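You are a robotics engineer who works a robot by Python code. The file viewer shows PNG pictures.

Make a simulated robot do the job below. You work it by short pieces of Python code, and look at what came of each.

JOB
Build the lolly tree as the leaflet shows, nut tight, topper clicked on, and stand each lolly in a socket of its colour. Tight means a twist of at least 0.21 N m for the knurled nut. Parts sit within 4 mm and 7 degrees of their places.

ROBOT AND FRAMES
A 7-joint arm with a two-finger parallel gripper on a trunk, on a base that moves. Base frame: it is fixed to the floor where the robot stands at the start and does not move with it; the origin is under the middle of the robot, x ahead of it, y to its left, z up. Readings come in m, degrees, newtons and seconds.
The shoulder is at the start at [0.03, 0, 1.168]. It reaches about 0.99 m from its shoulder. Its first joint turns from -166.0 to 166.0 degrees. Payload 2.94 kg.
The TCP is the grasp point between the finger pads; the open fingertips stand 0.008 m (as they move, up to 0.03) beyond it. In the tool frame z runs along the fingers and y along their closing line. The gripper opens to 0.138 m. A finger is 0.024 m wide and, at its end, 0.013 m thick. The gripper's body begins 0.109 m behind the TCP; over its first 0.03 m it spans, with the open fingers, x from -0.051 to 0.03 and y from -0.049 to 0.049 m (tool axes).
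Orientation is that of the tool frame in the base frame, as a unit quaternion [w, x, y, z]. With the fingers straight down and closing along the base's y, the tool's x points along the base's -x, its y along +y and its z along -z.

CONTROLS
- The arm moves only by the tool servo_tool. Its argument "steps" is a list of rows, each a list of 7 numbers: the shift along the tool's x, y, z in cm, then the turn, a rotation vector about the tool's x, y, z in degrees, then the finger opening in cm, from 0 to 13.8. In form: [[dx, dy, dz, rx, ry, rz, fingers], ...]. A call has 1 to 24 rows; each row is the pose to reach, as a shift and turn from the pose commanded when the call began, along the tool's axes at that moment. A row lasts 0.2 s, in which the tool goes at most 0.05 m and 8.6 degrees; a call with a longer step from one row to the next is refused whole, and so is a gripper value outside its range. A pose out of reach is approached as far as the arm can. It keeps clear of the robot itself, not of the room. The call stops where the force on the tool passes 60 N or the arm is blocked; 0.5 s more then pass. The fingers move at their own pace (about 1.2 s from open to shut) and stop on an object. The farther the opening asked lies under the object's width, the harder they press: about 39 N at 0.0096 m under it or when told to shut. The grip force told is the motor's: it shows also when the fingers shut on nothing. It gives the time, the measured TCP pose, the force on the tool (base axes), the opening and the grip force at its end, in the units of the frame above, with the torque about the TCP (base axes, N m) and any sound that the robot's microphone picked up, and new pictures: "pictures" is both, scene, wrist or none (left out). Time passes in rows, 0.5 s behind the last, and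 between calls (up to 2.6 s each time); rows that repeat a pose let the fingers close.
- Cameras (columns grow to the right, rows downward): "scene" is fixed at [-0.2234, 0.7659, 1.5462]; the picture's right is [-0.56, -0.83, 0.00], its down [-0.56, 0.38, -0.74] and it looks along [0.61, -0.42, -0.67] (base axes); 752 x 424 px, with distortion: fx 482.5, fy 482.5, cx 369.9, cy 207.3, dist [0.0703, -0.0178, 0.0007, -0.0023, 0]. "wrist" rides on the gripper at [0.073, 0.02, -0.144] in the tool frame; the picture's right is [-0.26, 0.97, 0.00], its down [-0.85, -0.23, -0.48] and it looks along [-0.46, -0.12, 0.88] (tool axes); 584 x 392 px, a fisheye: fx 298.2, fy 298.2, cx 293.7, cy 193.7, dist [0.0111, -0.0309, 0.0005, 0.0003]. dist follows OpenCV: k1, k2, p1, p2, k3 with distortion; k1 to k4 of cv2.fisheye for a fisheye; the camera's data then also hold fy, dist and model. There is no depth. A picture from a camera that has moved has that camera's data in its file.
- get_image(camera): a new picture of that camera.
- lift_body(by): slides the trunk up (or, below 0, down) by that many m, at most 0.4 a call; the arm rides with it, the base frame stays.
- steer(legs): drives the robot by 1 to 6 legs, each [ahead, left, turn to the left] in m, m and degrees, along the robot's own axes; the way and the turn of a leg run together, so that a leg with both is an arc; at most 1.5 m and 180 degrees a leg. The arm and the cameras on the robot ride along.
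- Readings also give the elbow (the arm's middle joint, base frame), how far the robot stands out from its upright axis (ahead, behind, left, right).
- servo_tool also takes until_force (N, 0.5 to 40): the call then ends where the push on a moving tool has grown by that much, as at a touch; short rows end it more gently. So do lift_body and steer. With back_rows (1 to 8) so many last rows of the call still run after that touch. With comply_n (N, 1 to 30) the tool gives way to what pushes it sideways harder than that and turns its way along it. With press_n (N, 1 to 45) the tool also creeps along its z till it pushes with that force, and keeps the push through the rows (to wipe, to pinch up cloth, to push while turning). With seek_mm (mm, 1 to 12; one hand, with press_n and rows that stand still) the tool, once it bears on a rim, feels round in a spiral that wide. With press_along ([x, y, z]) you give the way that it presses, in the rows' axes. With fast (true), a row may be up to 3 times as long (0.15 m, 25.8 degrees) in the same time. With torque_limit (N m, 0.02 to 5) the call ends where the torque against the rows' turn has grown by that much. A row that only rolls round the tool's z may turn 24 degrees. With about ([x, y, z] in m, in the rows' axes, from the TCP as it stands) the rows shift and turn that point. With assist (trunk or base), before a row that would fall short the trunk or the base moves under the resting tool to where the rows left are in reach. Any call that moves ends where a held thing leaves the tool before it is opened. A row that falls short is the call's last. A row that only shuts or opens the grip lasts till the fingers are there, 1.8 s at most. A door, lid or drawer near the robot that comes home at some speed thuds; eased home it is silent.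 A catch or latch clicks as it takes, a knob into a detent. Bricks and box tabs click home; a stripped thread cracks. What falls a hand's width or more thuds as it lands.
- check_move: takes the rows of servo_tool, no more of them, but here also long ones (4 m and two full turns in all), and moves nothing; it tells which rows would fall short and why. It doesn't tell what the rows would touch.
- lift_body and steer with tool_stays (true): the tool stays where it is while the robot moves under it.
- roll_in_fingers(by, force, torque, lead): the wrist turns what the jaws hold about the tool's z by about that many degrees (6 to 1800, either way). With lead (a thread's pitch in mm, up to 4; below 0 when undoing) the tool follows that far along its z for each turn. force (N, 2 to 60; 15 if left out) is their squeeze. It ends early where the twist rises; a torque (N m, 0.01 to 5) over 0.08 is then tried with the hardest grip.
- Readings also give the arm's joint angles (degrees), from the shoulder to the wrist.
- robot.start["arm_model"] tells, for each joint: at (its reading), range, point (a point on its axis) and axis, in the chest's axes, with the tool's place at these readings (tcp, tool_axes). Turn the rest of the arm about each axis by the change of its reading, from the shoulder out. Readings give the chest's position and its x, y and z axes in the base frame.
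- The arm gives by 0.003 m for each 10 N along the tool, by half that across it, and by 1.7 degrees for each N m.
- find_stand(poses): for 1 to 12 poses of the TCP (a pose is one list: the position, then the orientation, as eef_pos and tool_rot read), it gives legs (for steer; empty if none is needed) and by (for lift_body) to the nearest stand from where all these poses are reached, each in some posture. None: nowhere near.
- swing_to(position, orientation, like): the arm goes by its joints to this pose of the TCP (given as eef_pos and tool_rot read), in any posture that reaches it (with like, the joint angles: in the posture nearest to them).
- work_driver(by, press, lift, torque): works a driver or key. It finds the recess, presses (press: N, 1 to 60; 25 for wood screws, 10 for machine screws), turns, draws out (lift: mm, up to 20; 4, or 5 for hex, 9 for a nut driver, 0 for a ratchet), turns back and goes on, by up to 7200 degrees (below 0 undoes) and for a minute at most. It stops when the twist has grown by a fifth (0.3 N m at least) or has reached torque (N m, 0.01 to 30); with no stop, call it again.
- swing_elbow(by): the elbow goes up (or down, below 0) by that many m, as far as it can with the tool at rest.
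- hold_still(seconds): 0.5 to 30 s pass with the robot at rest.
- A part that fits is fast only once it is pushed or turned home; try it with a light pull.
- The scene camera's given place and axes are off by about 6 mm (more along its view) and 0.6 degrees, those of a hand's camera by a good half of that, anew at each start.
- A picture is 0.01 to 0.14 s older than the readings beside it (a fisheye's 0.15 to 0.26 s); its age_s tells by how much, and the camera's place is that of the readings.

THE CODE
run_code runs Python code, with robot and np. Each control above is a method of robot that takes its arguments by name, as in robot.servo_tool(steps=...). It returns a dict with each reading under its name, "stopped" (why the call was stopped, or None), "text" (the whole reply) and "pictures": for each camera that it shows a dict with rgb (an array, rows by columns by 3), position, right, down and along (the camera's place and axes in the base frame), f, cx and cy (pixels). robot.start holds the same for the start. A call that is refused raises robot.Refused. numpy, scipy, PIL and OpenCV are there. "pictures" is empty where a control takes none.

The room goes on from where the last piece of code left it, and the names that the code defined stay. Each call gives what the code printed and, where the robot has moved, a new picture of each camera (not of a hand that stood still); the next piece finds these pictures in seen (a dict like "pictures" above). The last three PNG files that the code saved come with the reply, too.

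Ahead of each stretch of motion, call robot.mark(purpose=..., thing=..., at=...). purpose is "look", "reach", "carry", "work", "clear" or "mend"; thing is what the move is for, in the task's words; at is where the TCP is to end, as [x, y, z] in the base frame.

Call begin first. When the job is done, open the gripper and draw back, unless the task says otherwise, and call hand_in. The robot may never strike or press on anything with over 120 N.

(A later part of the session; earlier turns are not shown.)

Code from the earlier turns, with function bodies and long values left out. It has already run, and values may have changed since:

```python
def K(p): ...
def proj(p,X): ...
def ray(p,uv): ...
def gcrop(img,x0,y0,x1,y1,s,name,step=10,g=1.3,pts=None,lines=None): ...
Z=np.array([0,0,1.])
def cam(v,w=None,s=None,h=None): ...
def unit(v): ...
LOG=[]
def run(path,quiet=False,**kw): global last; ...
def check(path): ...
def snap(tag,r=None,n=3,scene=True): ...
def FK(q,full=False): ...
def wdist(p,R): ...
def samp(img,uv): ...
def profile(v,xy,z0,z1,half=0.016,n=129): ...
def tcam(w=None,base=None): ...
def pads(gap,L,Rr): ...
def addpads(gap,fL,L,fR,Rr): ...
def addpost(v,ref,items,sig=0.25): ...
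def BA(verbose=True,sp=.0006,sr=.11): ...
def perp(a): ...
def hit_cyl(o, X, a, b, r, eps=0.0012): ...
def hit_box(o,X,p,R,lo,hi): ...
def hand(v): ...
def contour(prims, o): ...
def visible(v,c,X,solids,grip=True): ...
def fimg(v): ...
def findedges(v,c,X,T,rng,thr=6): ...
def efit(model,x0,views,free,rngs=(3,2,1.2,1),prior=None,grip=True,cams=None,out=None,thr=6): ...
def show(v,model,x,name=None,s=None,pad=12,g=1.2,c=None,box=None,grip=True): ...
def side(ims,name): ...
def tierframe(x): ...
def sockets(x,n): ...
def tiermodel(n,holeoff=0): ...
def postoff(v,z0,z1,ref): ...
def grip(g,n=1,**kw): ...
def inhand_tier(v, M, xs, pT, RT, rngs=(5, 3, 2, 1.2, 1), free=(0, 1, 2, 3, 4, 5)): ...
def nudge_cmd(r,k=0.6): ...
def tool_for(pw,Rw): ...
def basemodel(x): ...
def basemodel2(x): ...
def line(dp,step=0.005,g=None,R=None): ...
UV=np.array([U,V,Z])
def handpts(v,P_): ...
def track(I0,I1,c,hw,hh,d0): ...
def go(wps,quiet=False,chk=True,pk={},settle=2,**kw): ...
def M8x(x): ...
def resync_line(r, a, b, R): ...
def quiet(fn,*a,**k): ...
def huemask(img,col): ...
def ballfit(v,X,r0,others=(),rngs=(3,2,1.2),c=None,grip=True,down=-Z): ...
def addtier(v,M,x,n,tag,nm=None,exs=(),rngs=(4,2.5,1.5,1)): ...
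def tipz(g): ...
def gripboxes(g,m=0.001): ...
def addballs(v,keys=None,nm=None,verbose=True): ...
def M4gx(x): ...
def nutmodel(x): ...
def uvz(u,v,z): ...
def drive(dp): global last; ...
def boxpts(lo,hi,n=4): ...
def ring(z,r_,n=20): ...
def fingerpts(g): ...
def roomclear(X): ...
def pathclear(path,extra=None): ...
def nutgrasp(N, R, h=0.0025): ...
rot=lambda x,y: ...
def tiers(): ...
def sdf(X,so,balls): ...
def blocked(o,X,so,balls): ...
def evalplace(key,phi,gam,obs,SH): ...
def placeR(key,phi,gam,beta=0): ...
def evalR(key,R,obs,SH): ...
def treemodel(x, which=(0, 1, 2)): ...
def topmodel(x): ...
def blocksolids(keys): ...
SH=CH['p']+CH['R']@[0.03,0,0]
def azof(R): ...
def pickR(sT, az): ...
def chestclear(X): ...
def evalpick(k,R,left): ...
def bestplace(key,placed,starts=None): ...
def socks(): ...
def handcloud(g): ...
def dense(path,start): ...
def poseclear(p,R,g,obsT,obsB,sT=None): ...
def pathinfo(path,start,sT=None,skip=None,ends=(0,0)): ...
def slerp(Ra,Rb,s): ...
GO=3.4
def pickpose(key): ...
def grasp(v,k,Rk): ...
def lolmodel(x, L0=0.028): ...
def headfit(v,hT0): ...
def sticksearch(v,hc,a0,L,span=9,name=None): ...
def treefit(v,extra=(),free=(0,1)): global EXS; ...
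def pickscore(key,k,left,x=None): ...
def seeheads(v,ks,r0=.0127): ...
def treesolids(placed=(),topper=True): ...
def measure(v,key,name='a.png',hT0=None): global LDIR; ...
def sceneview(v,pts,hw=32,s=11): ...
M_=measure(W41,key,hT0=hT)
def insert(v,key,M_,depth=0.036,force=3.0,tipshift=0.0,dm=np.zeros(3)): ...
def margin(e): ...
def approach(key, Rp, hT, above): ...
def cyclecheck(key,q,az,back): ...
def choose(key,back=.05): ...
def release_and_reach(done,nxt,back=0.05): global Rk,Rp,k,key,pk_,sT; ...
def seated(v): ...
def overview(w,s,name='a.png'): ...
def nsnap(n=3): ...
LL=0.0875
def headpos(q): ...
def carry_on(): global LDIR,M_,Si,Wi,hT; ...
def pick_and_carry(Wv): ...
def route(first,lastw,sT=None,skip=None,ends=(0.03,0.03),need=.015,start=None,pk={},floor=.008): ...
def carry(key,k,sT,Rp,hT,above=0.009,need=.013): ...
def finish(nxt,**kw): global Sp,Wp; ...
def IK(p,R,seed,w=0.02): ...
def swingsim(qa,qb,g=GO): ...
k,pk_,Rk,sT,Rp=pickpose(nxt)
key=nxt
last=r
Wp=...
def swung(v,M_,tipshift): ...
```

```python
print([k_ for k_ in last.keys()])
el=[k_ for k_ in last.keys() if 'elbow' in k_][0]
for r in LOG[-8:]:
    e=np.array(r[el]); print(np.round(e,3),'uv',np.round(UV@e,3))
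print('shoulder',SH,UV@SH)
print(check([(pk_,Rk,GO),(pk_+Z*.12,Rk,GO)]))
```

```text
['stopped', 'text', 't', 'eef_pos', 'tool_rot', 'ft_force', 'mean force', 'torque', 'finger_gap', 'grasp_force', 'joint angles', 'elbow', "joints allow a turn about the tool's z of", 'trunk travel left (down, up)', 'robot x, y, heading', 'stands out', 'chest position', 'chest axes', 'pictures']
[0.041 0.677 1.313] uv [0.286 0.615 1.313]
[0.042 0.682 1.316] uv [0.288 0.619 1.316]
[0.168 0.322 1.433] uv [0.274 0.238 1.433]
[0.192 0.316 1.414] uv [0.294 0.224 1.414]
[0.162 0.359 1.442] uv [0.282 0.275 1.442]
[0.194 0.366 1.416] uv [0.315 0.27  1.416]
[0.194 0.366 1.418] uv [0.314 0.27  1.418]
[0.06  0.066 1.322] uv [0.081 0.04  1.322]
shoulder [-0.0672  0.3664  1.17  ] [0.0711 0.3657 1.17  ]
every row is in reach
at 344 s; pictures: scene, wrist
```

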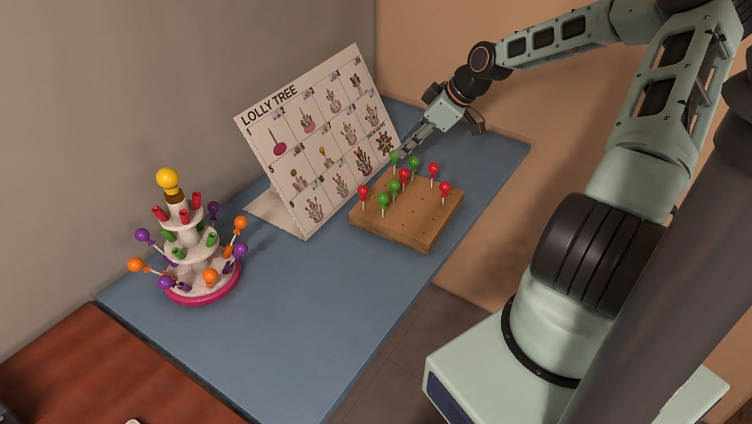

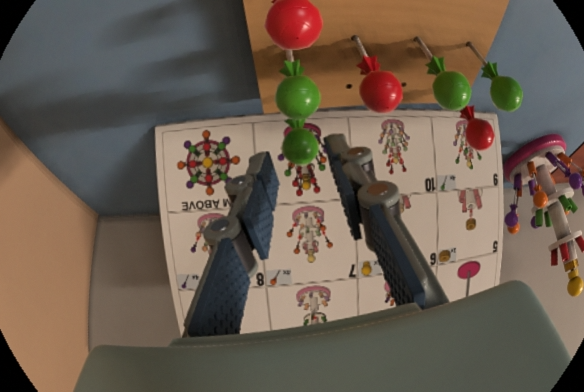

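```python
pick_and_carry(Wp)
```

```text
head offset mm [-0.9876  0.5644 -0.5954] 3 True
t 345.6 stop None | pos [0.5087, 0.1863, 0.8893] err mm [ 0.3  0.1 -0.5] deg [-0.03  0.08  0.08] | F [-0.6, -0.1, 0.1] T [0.02, 0.01, 0.03] | gap 0.0266 31.9 | q [67.6, 64.0, 54.1, 98.0, -37.8, 23.2, -44.8] | chest z 1.167
   >> mean force: [0.2, -0.27, -0.04]
   >> joints allow a turn about the tool's z of: [300.0, -150.0]
head in tool [ 0.6  0.5 20.3]
route 5 {'room': 0.0255, 'chest': 0.3293, 'tree': 0.05, 'lol': 0.05, 'stick': 0.0145, 'wmin': 0.505, 'wmax': 0.6848}
t 351.2 stop None | pos [0.5526, 0.7439, 1.018] err mm [-0.9  0.6 -2. ] deg [-0.26  0.02 -0.01] | F [0.6, -1.1, -0.9] T [0.02, -0.06, 0.02] | gap 0.0266 31.7 | q [-14.9, 62.0, 45.2, 48.5, -44.8, 69.1, 4.6] | chest z 1.1629
   >> mean force: [0.05, 0.36, -0.13]
   >> joints allow a turn about the tool's z of: [180.0, -180.0]
head in tool [ 0.2  0.2 20.1] stick turned 2.5 score 29.0 tree [ 0.8 -0.5] 120 med 0.36
at 351 s; pictures: scene, wrist, a.png
```

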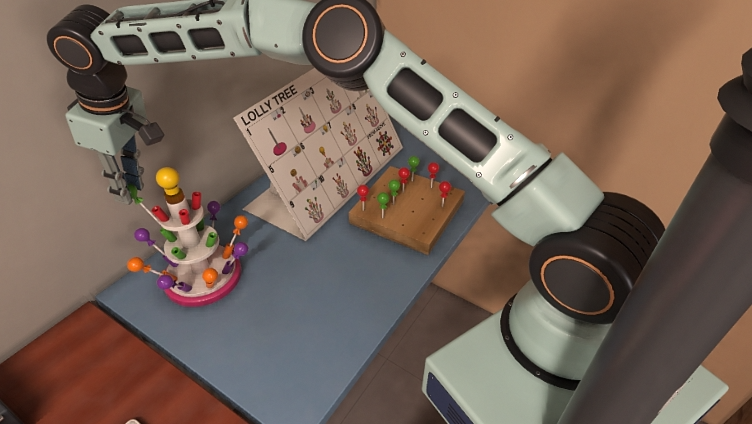

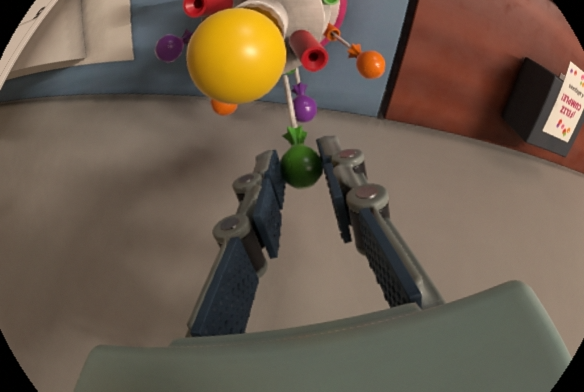

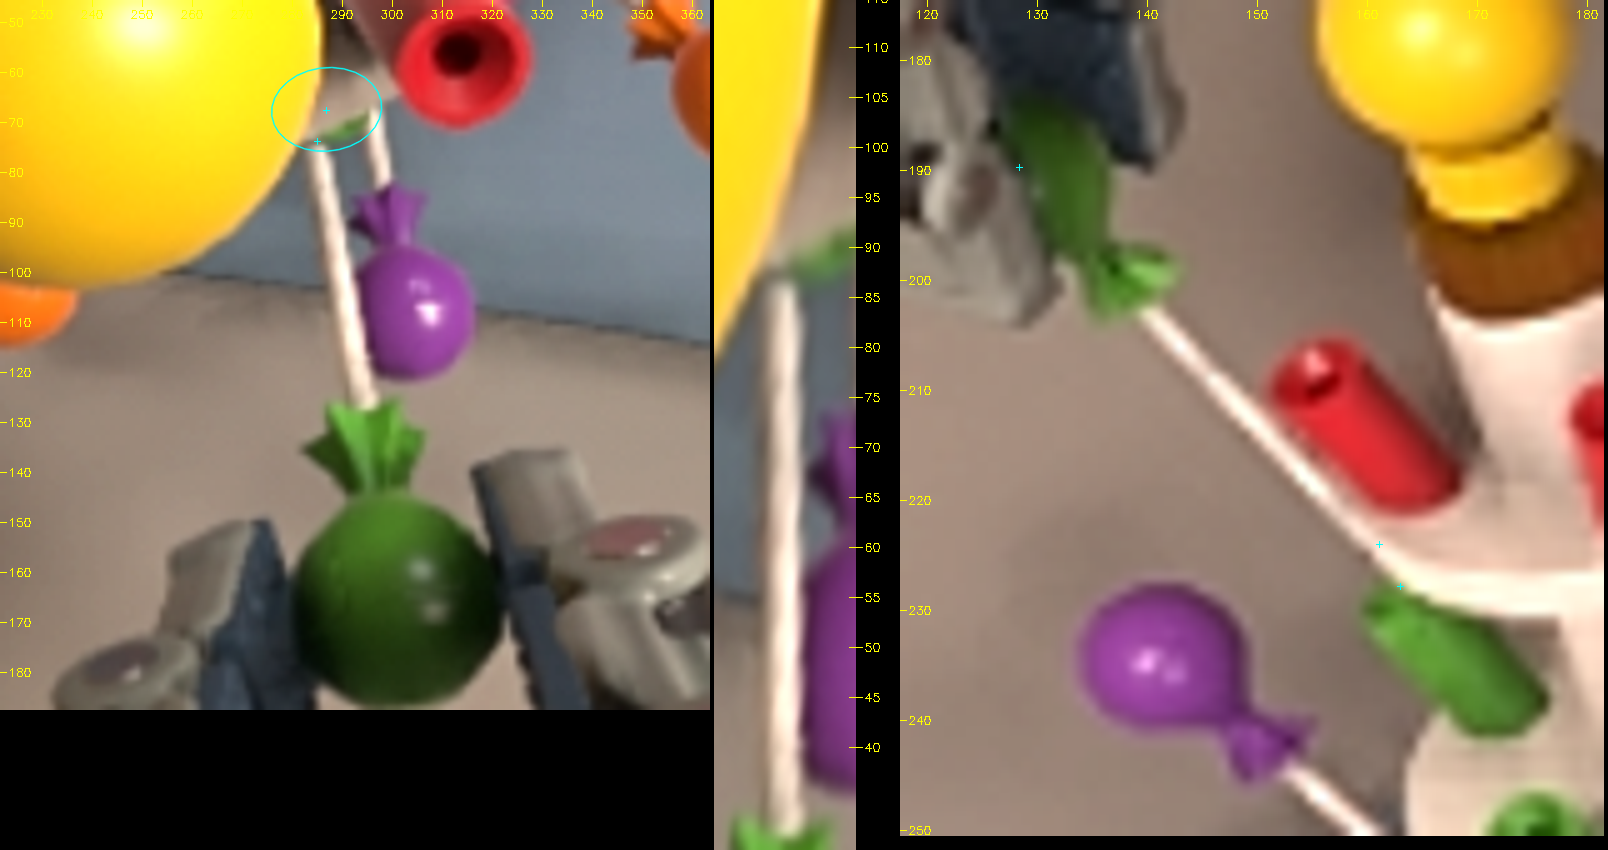

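```python
print(finish(('green',315), tipshift=-0.0005))
```

```text
tip above mouth 7.9 mm, off axis [ 0.2 -1.9  0. ] angle 2.7
t 353.9 stop stopped in row 11: the force on the tool changed by as much as was asked; the commanded pose now lies on the row's line, as far along as the tool got | pos [0.5445, 0.7332, 0.9851] err mm [2.4 3.5 8.5] deg [ 0.06 -0.12  0.23] | F [-0.8, 1.2, 0.5] T [0.14, 0.06, -0.02] | gap 0.0266 31.1 | q [-11.6, 61.4, 44.7, 56.3, -44.0, 62.9, 6.8] | chest z 1.1628
   >> joints allow a turn about the tool's z of: [200.0, -180.0]
   >> stopped in row 11: the force on the tool changed by as much as was asked; the commanded pose now lies on the row's line, as far along as the tool got
depth of tip in socket 28.0 mm
[-153.   15.   19.] {'wmax': 0.671, 'wmin': 0.661, 'room': 0.045, 'tree': 0.02, 'vis': 1.0, 'tilt': 10.803, 'azy': -38.219, 'ys': 4.928}
('green', 315) (1, 2) -24 {'lol': 0.013, 'room': 0.048, 'chest': 0.262, 'wmin': 0.419, 'wmax': 0.442}
route 4 {'room': 0.0295, 'chest': 0.2523, 'tree': 0.0144, 'lol': 0.0193, 'wmin': 0.4174, 'wmax': 0.6545}
t 358.2 stop None | pos [0.4146, 0.2607, 0.9277] err mm [-0.4  0.1  0.7] deg [-0.26 -0.31  0.23] | F [0.3, -0.2, -0.2] T [-0.02, 0.0, 0.0] | gap 0.034 0.0 | q [36.1, 31.3, 27.1, 118.3, -34.1, 20.7, 40.7] | chest z 1.1627
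   >> mean force: [0.06, 0.03, -0.1]
   >> joints allow a turn about the tool's z of: [220.0, -240.0]
{('orange', 180): ([-0.2, -0.1], 47), ('orange', 0): ([-2.1, -1.9], 31), ('orange', 90): ([-0.3, -0.1], 37), ('orange', 270): ([-0.3, 0.8], 37), ('purple', 45): ([-0.1, -0.5], 35), ('purple', 315): ([-0.1, -0.5], 34), ('purple', 135): ([0.7, -0.4], 48), ('purple', 225): ([-0.4, 0.3], 46), ('green', 45): ([-0.6, 0.2], 35)}
True
at 358 s; pictures: scene, wrist, b.png
```

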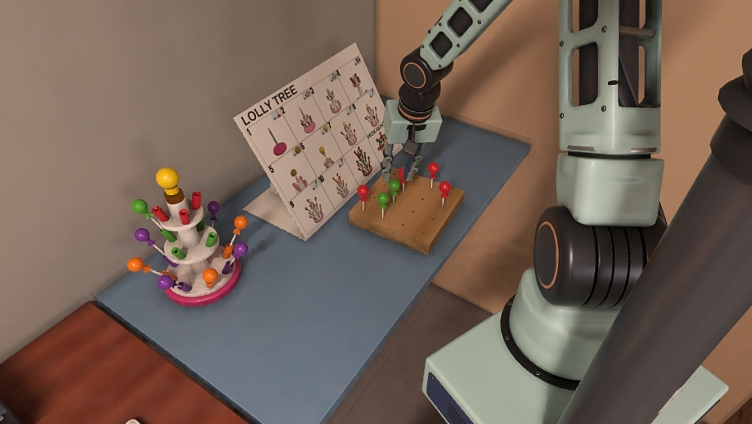

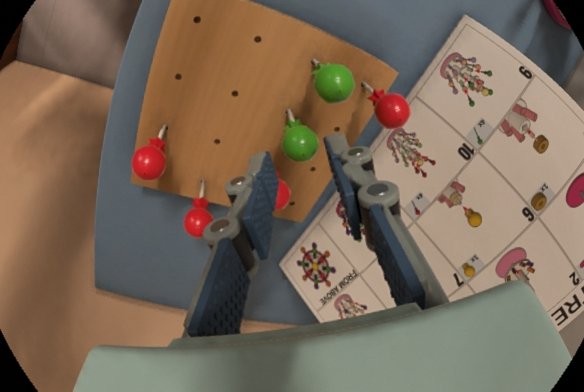

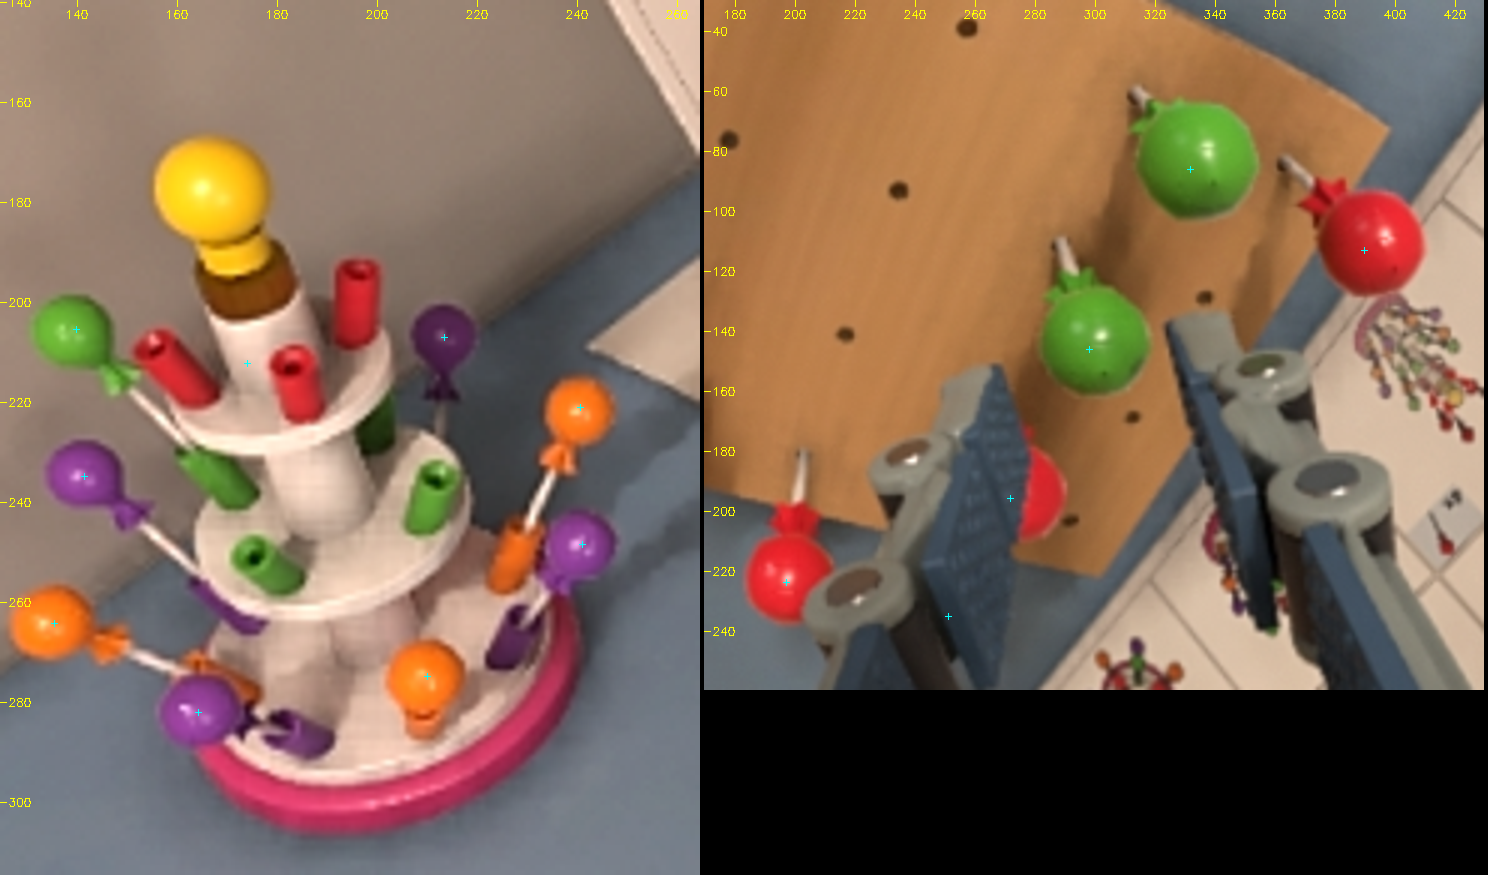

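```python
pick_and_carry(Wp)
```

```text
head offset mm [-0.5157  2.3306 -0.75  ] 3 True
t 360.4 stop None | pos [0.4232, 0.262, 0.8928] err mm [-0.1  0.3  0.6] deg [-0.13 -0.17  0.13] | F [0.1, -0.8, 0.2] T [-0.02, -0.02, 0.01] | gap 0.028 36.1 | q [30.7, 35.8, 21.2, 117.0, -37.1, 16.5, 44.0] | chest z 1.1627
   >> mean force: [0.04, -0.03, -0.28]
   >> joints allow a turn about the tool's z of: [220.0, -240.0]
head in tool [-0.4  0.2 19.8]
route 3 {'room': 0.0441, 'chest': 0.269, 'tree': 0.05, 'lol': 0.05, 'stick': 0.0208, 'wmin': 0.4405, 'wmax': 0.679}
t 363.9 stop None | pos [0.5583, 0.6215, 1.0185] err mm [ 0.6 -1.  -1.1] deg [-0.06 -0.06 -0.15] | F [-0.3, -0.1, -0.7] T [0.03, 0.0, 0.0] | gap 0.028 36.4 | q [-4.1, 59.1, 35.4, 48.9, -20.4, 74.5, 66.1] | chest z 1.1636
   >> mean force: [0.05, -0.02, -0.61]
   >> joints allow a turn about the tool's z of: [120.0, -250.0]
head in tool [-0.5  0.1 19.8] stick turned 1.1 score 28.2 tree [1.2 0. ] 359 med 0.28
at 364 s; pictures: scene, wrist, a.png
```

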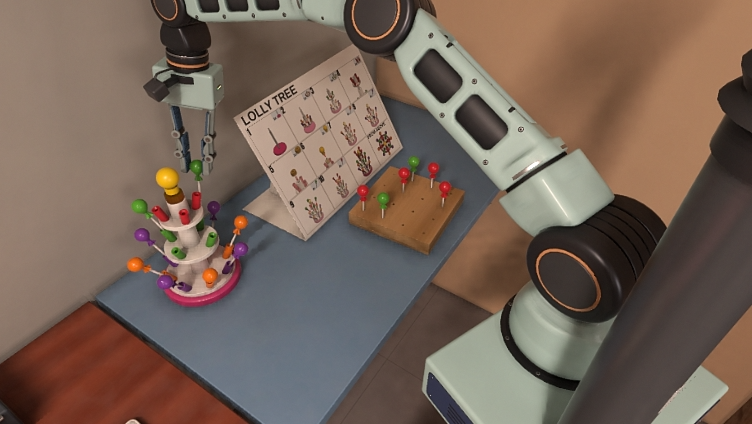

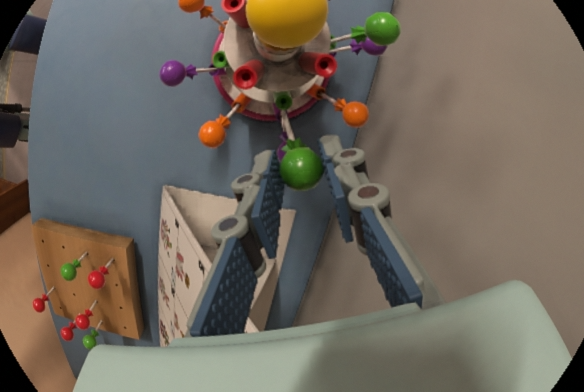

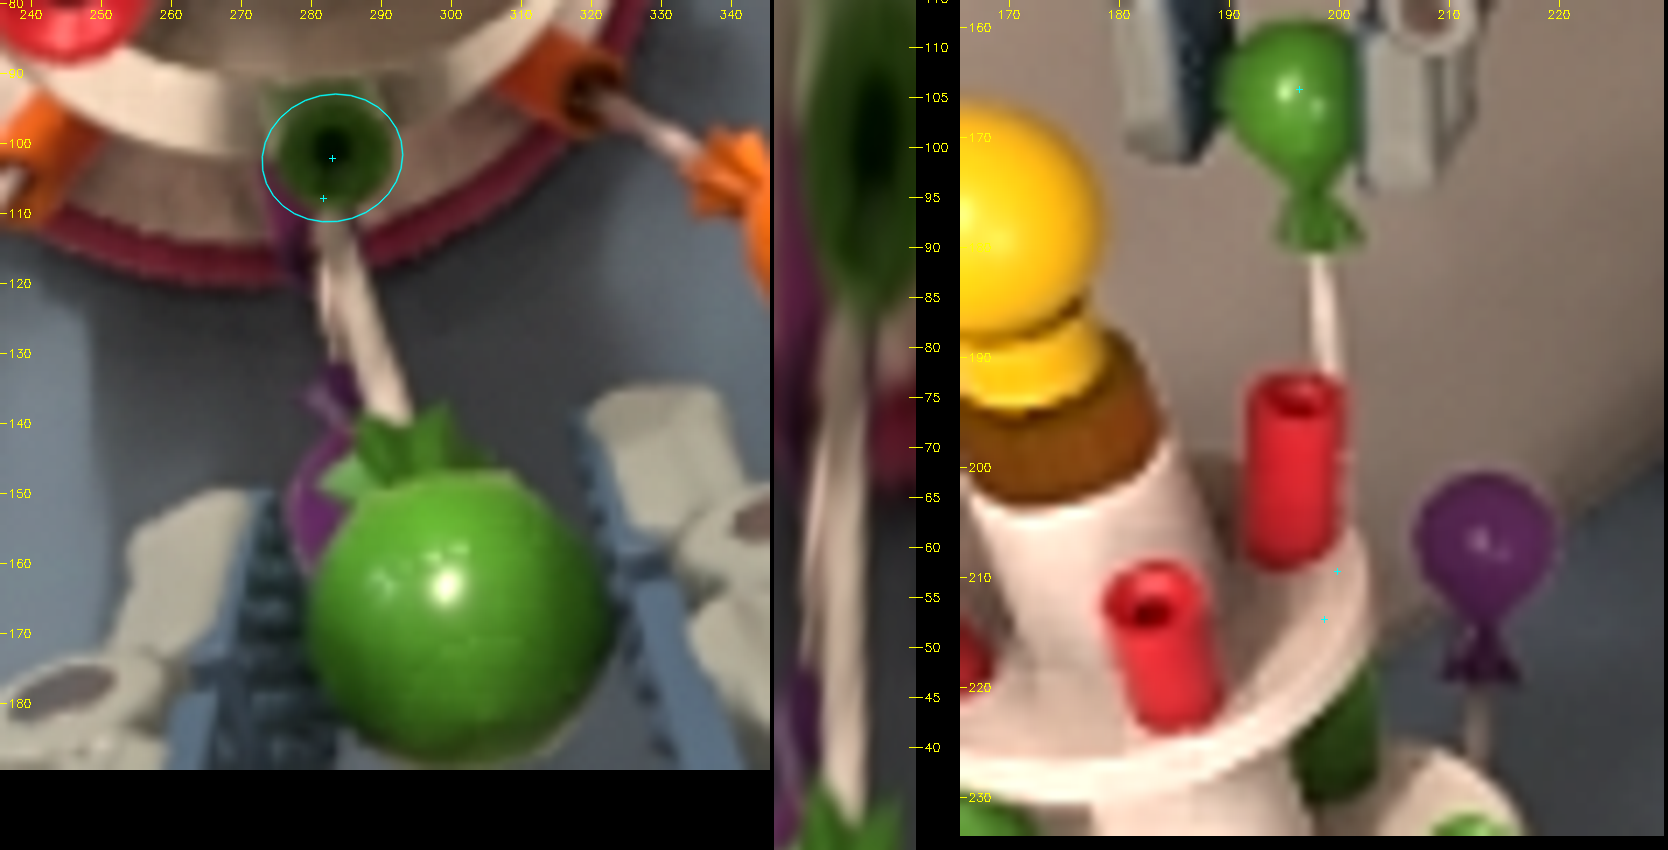

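```python
print(finish(('green',135), tipshift=-0.002))
```

```text
tip above mouth 9.0 mm, off axis [-1.5 -2.5  0.2] angle 1.2
t 366.7 stop stopped in row 11: the force on the tool changed by as much as was asked; the commanded pose now lies on the row's line, as far along as the tool got | pos [0.5481, 0.6329, 0.9855] err mm [ 2.7 -3.2  9.1] deg [-0.04 -0.05 -0.06] | F [0.9, 0.2, 0.7] T [-0.04, -0.02, 0.0] | gap 0.028 36.1 | q [-3.6, 59.1, 34.9, 55.4, -19.9, 68.0, 67.4] | chest z 1.1635
   >> joints allow a turn about the tool's z of: [120.0, -250.0]
   >> stopped in row 11: the force on the tool changed by as much as was asked; the commanded pose now lies on the row's line, as far along as the tool got
depth of tip in socket 28.2 mm
[ 5. 18.  0.] {'wmax': 0.626, 'wmin': 0.622, 'room': 0.127, 'tree': 0.02, 'vis': 1.0, 'tilt': 39.964, 'azy': -40.122, 'ys': 0.007}
('green', 135) (3, 2) -19 {'lol': 0.009, 'room': 0.05, 'chest': 0.316, 'wmin': 0.471, 'wmax': 0.494}
route 3 {'room': 0.0325, 'chest': 0.3048, 'tree': 0.0203, 'lol': 0.014, 'wmin': 0.4673, 'wmax': 0.6622}
t 370.7 stop None | pos [0.458, 0.1757, 0.9253] err mm [ 0.1  0.5 -1. ] deg [-0.02  0.04 -0.  ] | F [0.1, -0.2, 0.1] T [-0.01, -0.01, 0.0] | gap 0.0341 0.1 | q [41.0, 37.6, 26.6, 107.5, -38.7, 24.2, 30.7] | chest z 1.1634
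   >> mean force: [0.07, 0.06, -0.09]
   >> joints allow a turn about the tool's z of: [230.0, -220.0]
{('orange', 180): ([-0.2, -0.0], 45), ('orange', 0): ([-0.7, -4.1], 28), ('orange', 90): ([-0.3, -0.1], 37), ('orange', 270): ([-0.2, 0.7], 37), ('purple', 45): ([-0.1, -0.5], 35), ('purple', 315): ([-0.1, -0.6], 34), ('purple', 135): ([0.7, -0.4], 48), ('purple', 225): ([-0.4, 0.3], 45), ('green', 45): ([-0.6, 0.2], 35), ('green', 315): ([0.2, -0.3], 35)}
True
at 371 s; pictures: scene, wrist, b.png
```

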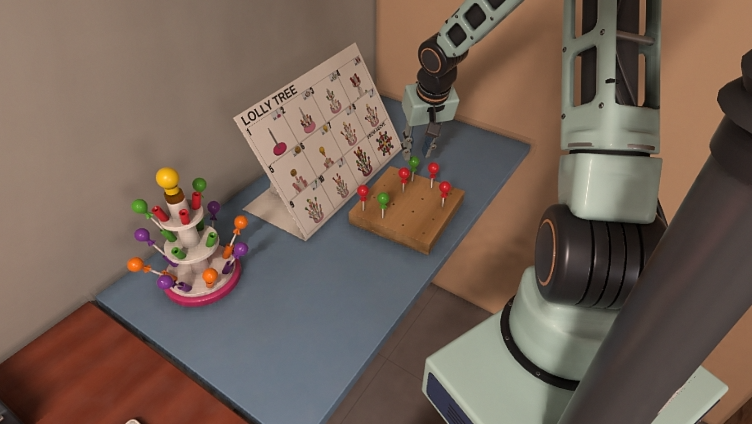

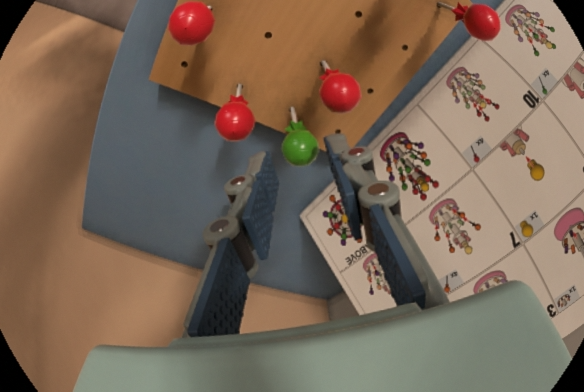

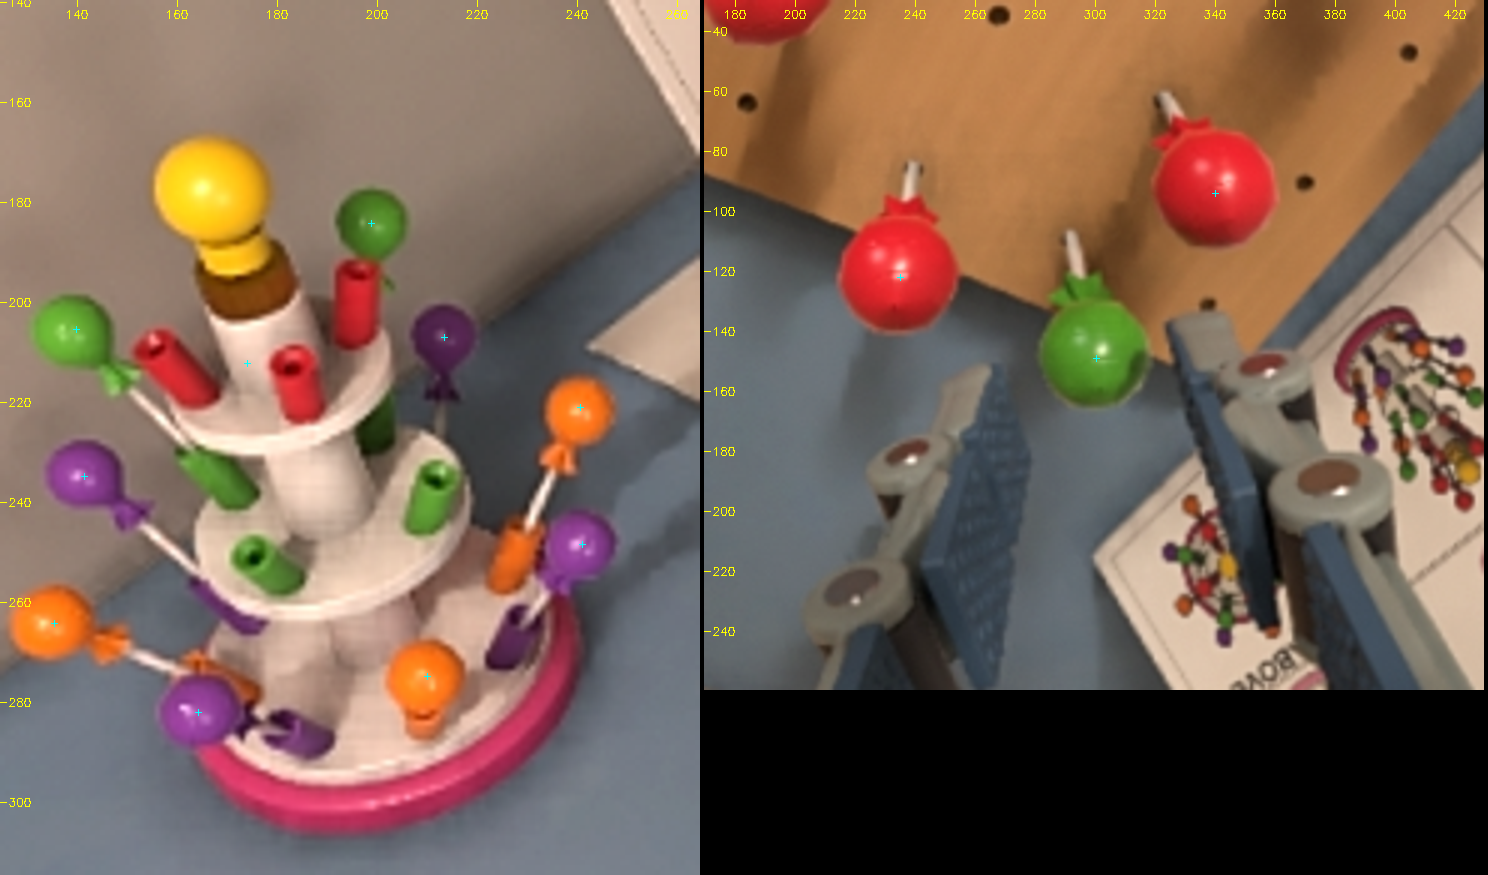

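```python
pick_and_carry(Wp)
```

```text
head offset mm [-1.2214  0.1522 -0.7911] 3 True
t 372.8 stop None | pos [0.4672, 0.1722, 0.8924] err mm [0.2 0.6 0. ] deg [ 0.06 -0.11  0.05] | F [0.0, -0.6, -0.1] T [-0.03, 0.01, 0.0] | gap 0.0273 33.2 | q [37.8, 42.1, 22.8, 105.0, -40.7, 21.4, 32.5] | chest z 1.1634
   >> mean force: [0.1, -0.15, -0.09]
   >> joints allow a turn about the tool's z of: [230.0, -220.0]
head in tool [ 0.6 -0.1 20.2]
route 4 {'room': 0.1379, 'chest': 0.233, 'tree': 0.0314, 'lol': 0.05, 'stick': 0.0141, 'wmin': 0.4028, 'wmax': 0.6293}
t 377.5 stop None | pos [0.4287, 0.7531, 1.0162] err mm [-0.5  0.4  0.2] deg [-0.01  0.18 -0.01] | F [0.4, -0.8, -0.3] T [-0.01, 0.03, 0.05] | gap 0.0273 32.7 | q [-39.8, 53.5, 25.8, 67.7, -60.8, 81.1, 117.9] | chest z 1.1636
   >> mean force: [0.02, -0.29, -0.4]
   >> joints allow a turn about the tool's z of: [60.0, -290.0]
head in tool [ 0.6 -0.  20.2] stick turned 0.9 score 9.5 tree [-1.   1.4] 397 med 0.27
at 378 s; pictures: scene, wrist, a.png
```

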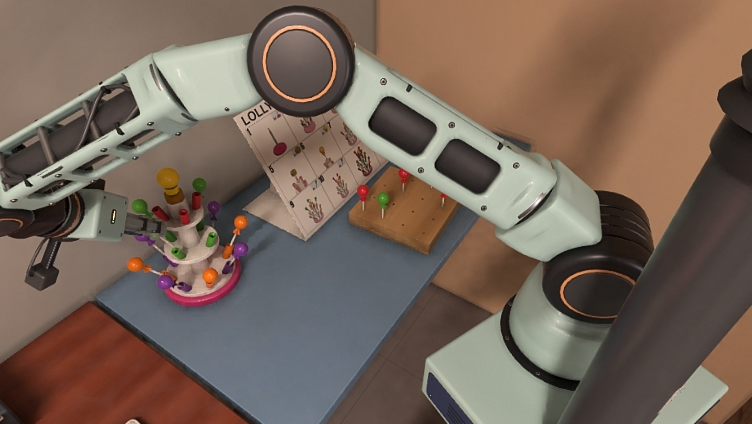

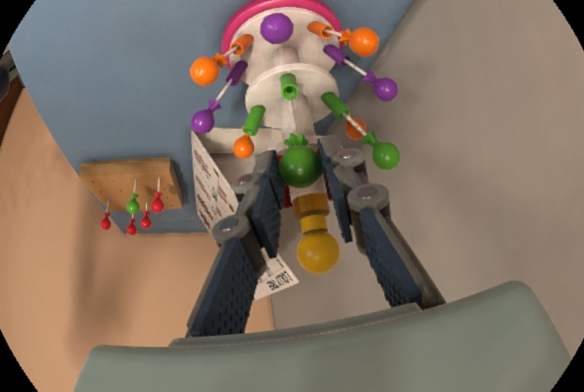

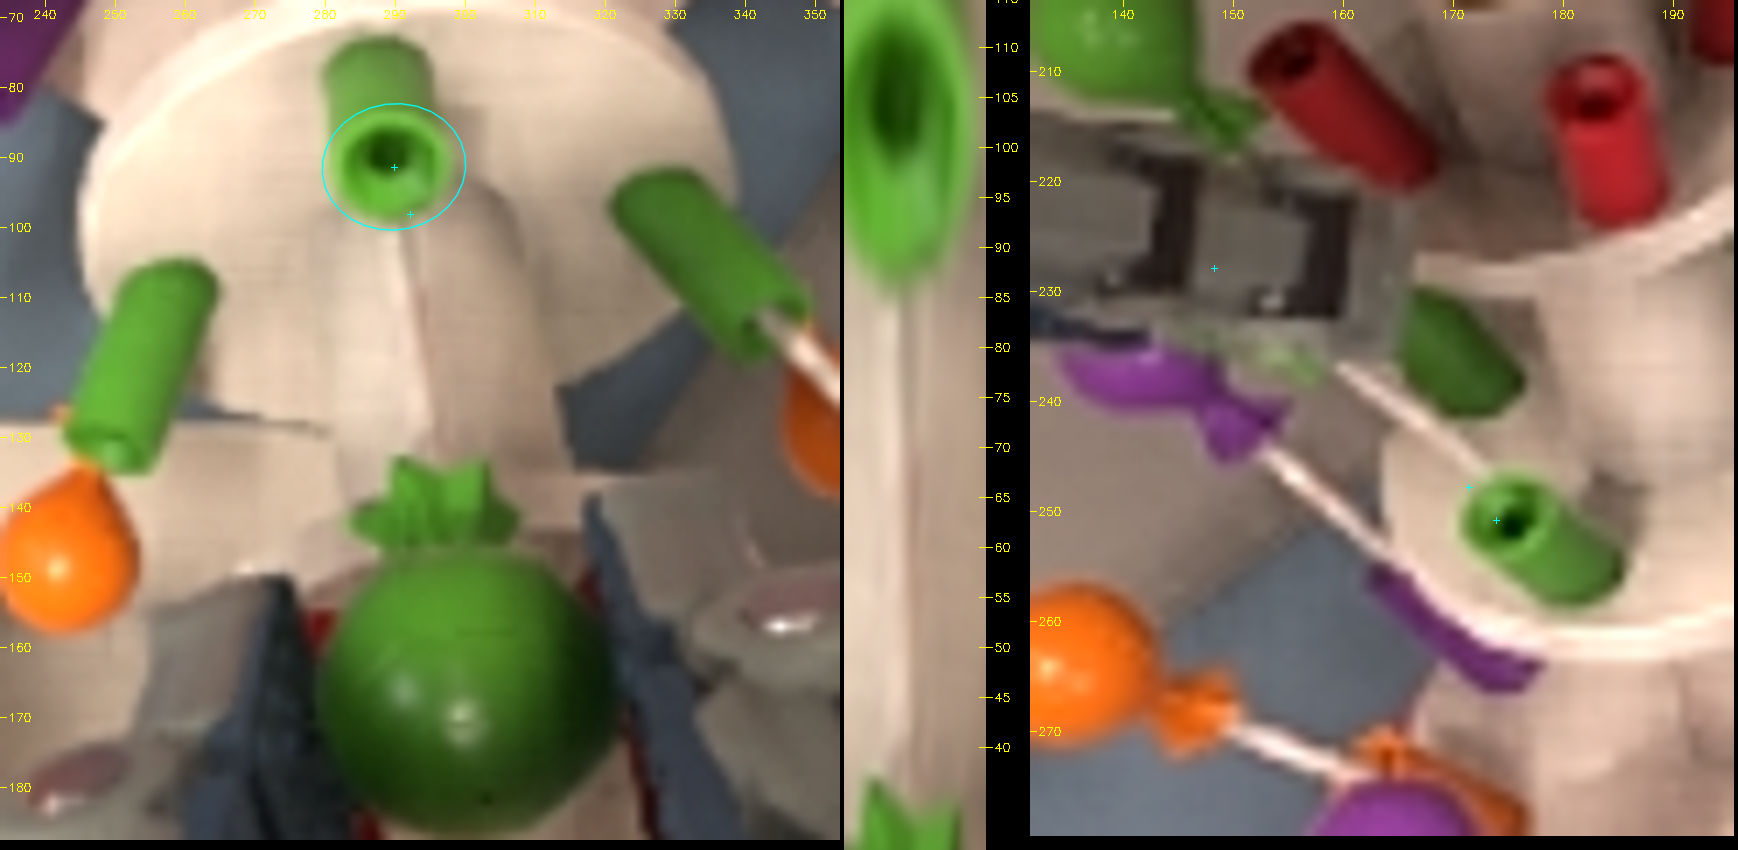

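```python
W2,S2=nsnap(8)
cw=cam(W2); cs=cam(S2); m,a=socks()[key]; p,R=hand(W2)
def tipfrompix(v,M_,uv):
    c=cam(v); o=c['position']; d=ray(c,np.array([uv],float)); d=unit(np.array(d).reshape(-1)[-3:]); b=(M_['base']-o)@d; q=b*b-(np.linalg.norm(M_['base']-o)**2-LL**2); tip=o+d*(b+np.sqrt(max(q,0))); return tip,unit(M_['base']-tip)
for uv in [(290.2,100),(290.2,102),(290.2,98.5)]:
    t_,a_=tipfrompix(W2,M_,uv); h=(t_-M_['m'])@a
    print(uv,np.round(proj(cs,[t_,M_['m'],M_['tip']]),1).tolist(),round(h*1e3,1),np.round(R.T@(t_-M_['m']-h*a)*1e3,1))
im=W2['rgb'].astype(float); im=np.clip((im-im[100:130,280:305].mean((0,1)))*4+128,0,255).astype(np.uint8)
side([gcrop(S2['rgb'],155,230,190,262,22,None,5,1.0),gcrop(im,270,80,315,145,11,None,5,1.0)],'a.png')
```

```text
(290.2, 100) [[172.8, 247.2], [173.9, 250.8], [171.5, 247.8]] 9.1 [-3.2 -1.2  1. ]
(290.2, 102) [[173.3, 246.3], [173.9, 250.8], [171.5, 247.8]] 9.2 [-5.  -1.7  1.6]
(290.2, 98.5) [[172.4, 247.9], [173.9, 250.8], [171.5, 247.8]] 9.1 [-1.9 -0.8  0.6]
at 378 s; pictures: a.png
```

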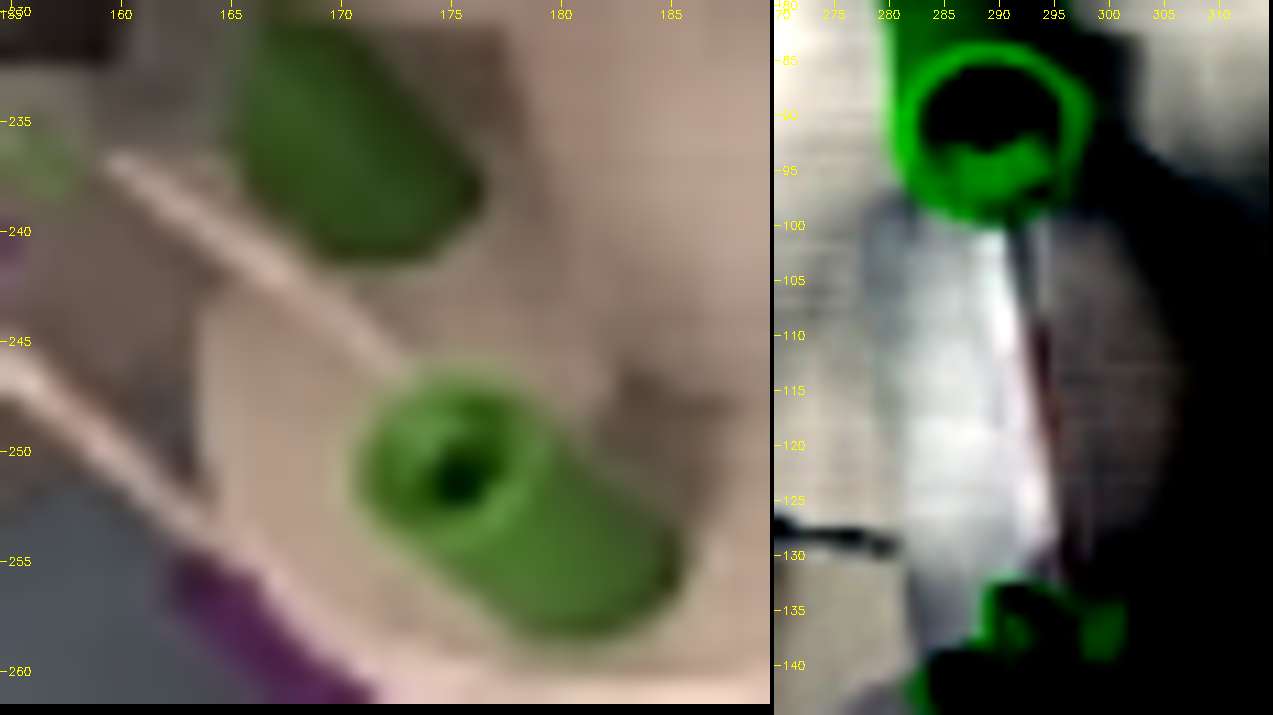

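```python
t_,a_=tipfrompix(Wi,M_,(290.9,100)); M_['a1']=a_; M_['tip']=t_
print(finish(('green',225)))
```

```text
tip above mouth 9.1 mm, off axis [-3.4 -0.6  1.1] angle 0.9
t 380.3 stop stopped in row 12: the force on the tool changed by as much as was asked; the commanded pose now lies on the row's line, as far along as the tool got | pos [0.4373, 0.7441, 0.981] err mm [-3.   2.1  9.4] deg [-0.05  0.23 -0.06] | F [-0.6, 0.3, 1.7] T [0.01, -0.03, 0.01] | gap 0.0273 32.5 | q [-39.1, 55.8, 24.4, 69.0, -61.4, 77.4, 119.5] | chest z 1.1635
   >> joints allow a turn about the tool's z of: [60.0, -290.0]
   >> stopped in row 12: the force on the tool changed by as much as was asked; the commanded pose now lies on the row's line, as far along as the tool got
depth of tip in socket 28.5 mm
[-4. 15.  0.] {'wmax': 0.416, 'wmin': 0.408, 'room': 0.135, 'tree': 0.02, 'vis': 1.0, 'tilt': 37.226, 'azy': 41.576, 'ys': 0.032}
('green', 225) (0, 2) 31 {'lol': 0.026, 'room': 0.05, 'chest': 0.249, 'wmin': 0.414, 'wmax': 0.432}
route 4 {'room': 0.0841, 'chest': 0.2044, 'tree': 0.0137, 'lol': 0.0423, 'wmin': 0.3732, 'wmax': 0.6245}
t 384.7 stop None | pos [0.3957, 0.2956, 0.927] err mm [ 0.6 -1.  -0.1] deg [ 0.07 -0.01 -0.19] | F [-0.4, -0.6, -0.5] T [0.03, -0.02, 0.0] | gap 0.0338 0.2 | q [56.5, 39.3, 50.9, 119.4, -41.6, 28.2, -10.5] | chest z 1.1634
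   >> mean force: [0.13, 0.01, -0.54]
   >> joints allow a turn about the tool's z of: [270.0, -180.0]
{('orange', 180): ([-0.2, -0.0], 45), ('orange', 0): ([-2.0, -1.9], 30), ('orange', 90): ([-0.3, -0.1], 37), ('orange', 270): ([-0.2, 0.6], 37), ('purple', 45): ([-0.1, -0.5], 35), ('purple', 315): ([-0.1, -0.6], 34), ('purple', 135): ([0.6, -0.4], 48), ('purple', 225): ([-0.4, 0.3], 46), ('green', 45): ([-0.5, 0.2], 35), ('green', 315): ([0.2, -0.3], 35), ('green', 135): ([-0.0, 1.0], 47)}
True
at 385 s; pictures: scene, wrist, b.png
```

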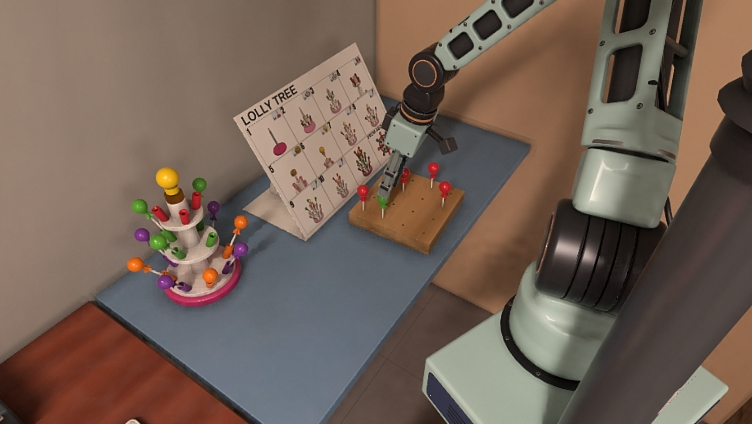

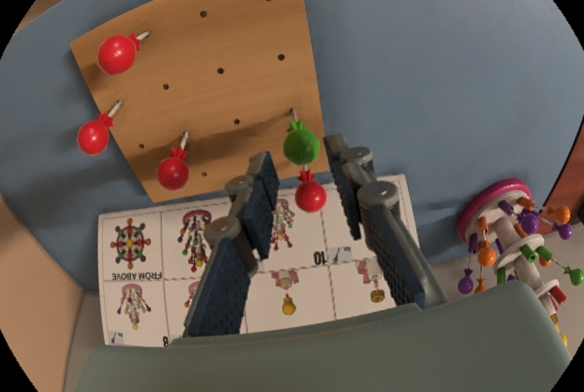

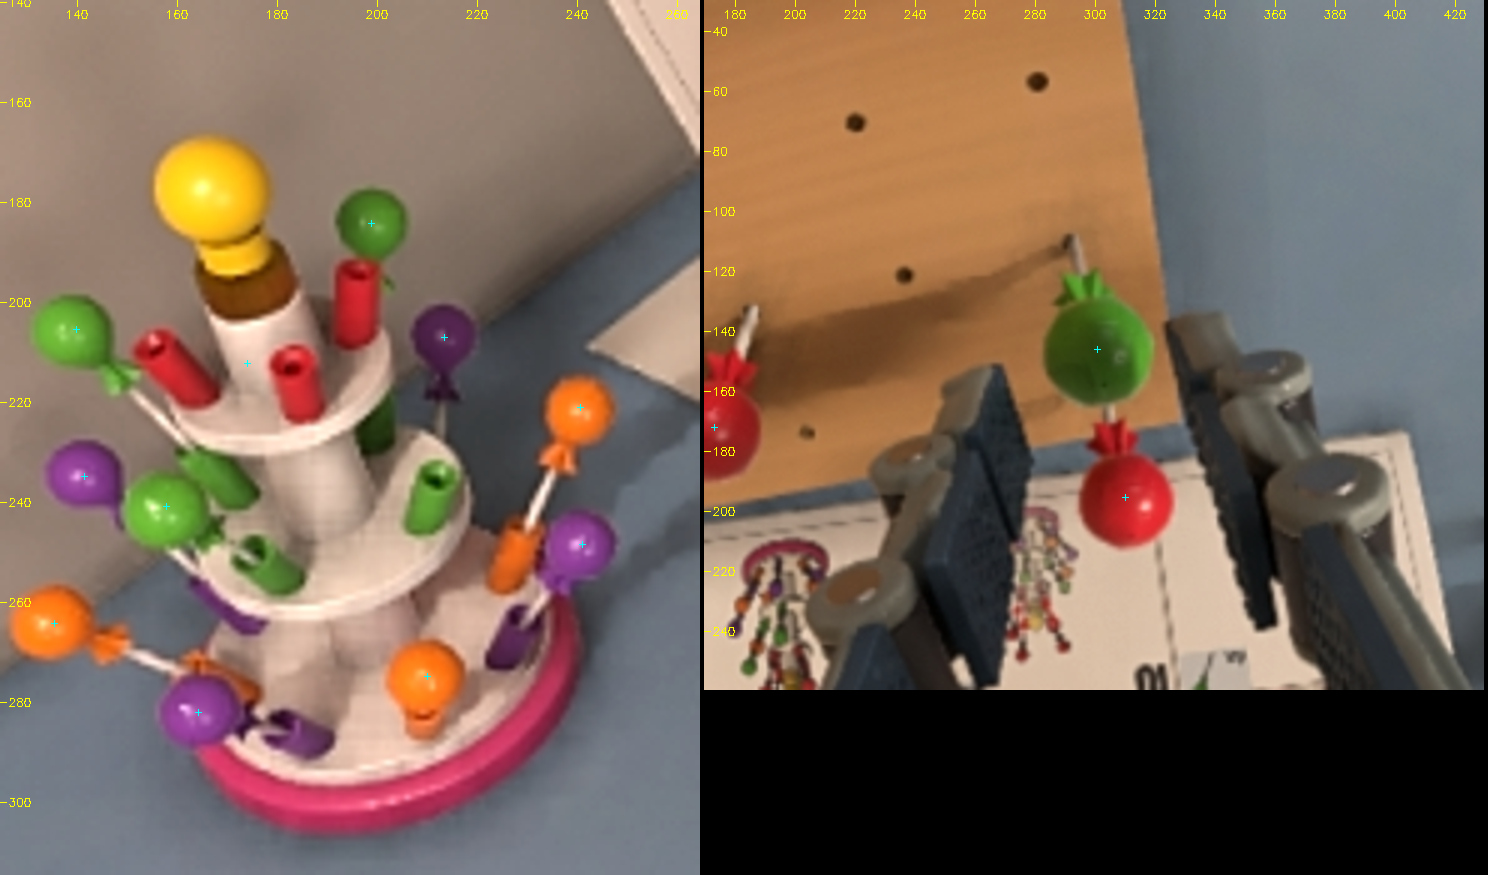

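```python
pick_and_carry(Wp)
```

```text
head offset mm [0.4786 0.0717 0.3643] 2 True
t 386.8 stop None | pos [0.403, 0.3023, 0.8935] err mm [-0.4  1.   0. ] deg [ 0.03 -0.01 -0.12] | F [-0.4, -1.7, -0.3] T [-0.03, -0.03, 0.01] | gap 0.0268 33.6 | q [50.4, 42.5, 44.4, 118.4, -45.4, 24.0, -7.0] | chest z 1.1633
   >> mean force: [-0.13, -0.27, 0.2]
   >> joints allow a turn about the tool's z of: [270.0, -180.0]
head in tool [ 0.3  0.4 20.1]
route 3 {'room': 0.1333, 'chest': 0.2194, 'tree': 0.05, 'lol': 0.05, 'stick': 0.0246, 'wmin': 0.3934, 'wmax': 0.4304}
t 390.2 stop None | pos [0.429, 0.6177, 1.0142] err mm [-1.3  0.6 -2.1] deg [ 0.08 -0.14 -0.04] | F [-0.4, -0.7, 0.6] T [0.03, 0.0, 0.03] | gap 0.0268 33.2 | q [16.1, 26.9, 42.5, 121.2, -33.1, 4.5, 8.7] | chest z 1.1638
   >> mean force: [-0.18, 0.25, -0.72]
   >> joints allow a turn about the tool's z of: [260.0, -220.0]
head in tool [-0.1  0.4 20. ] stick turned 2.5 score 25.1 tree [-0.4 -0.4] 373 med 0.30
at 390 s; pictures: scene, wrist, a.png
```

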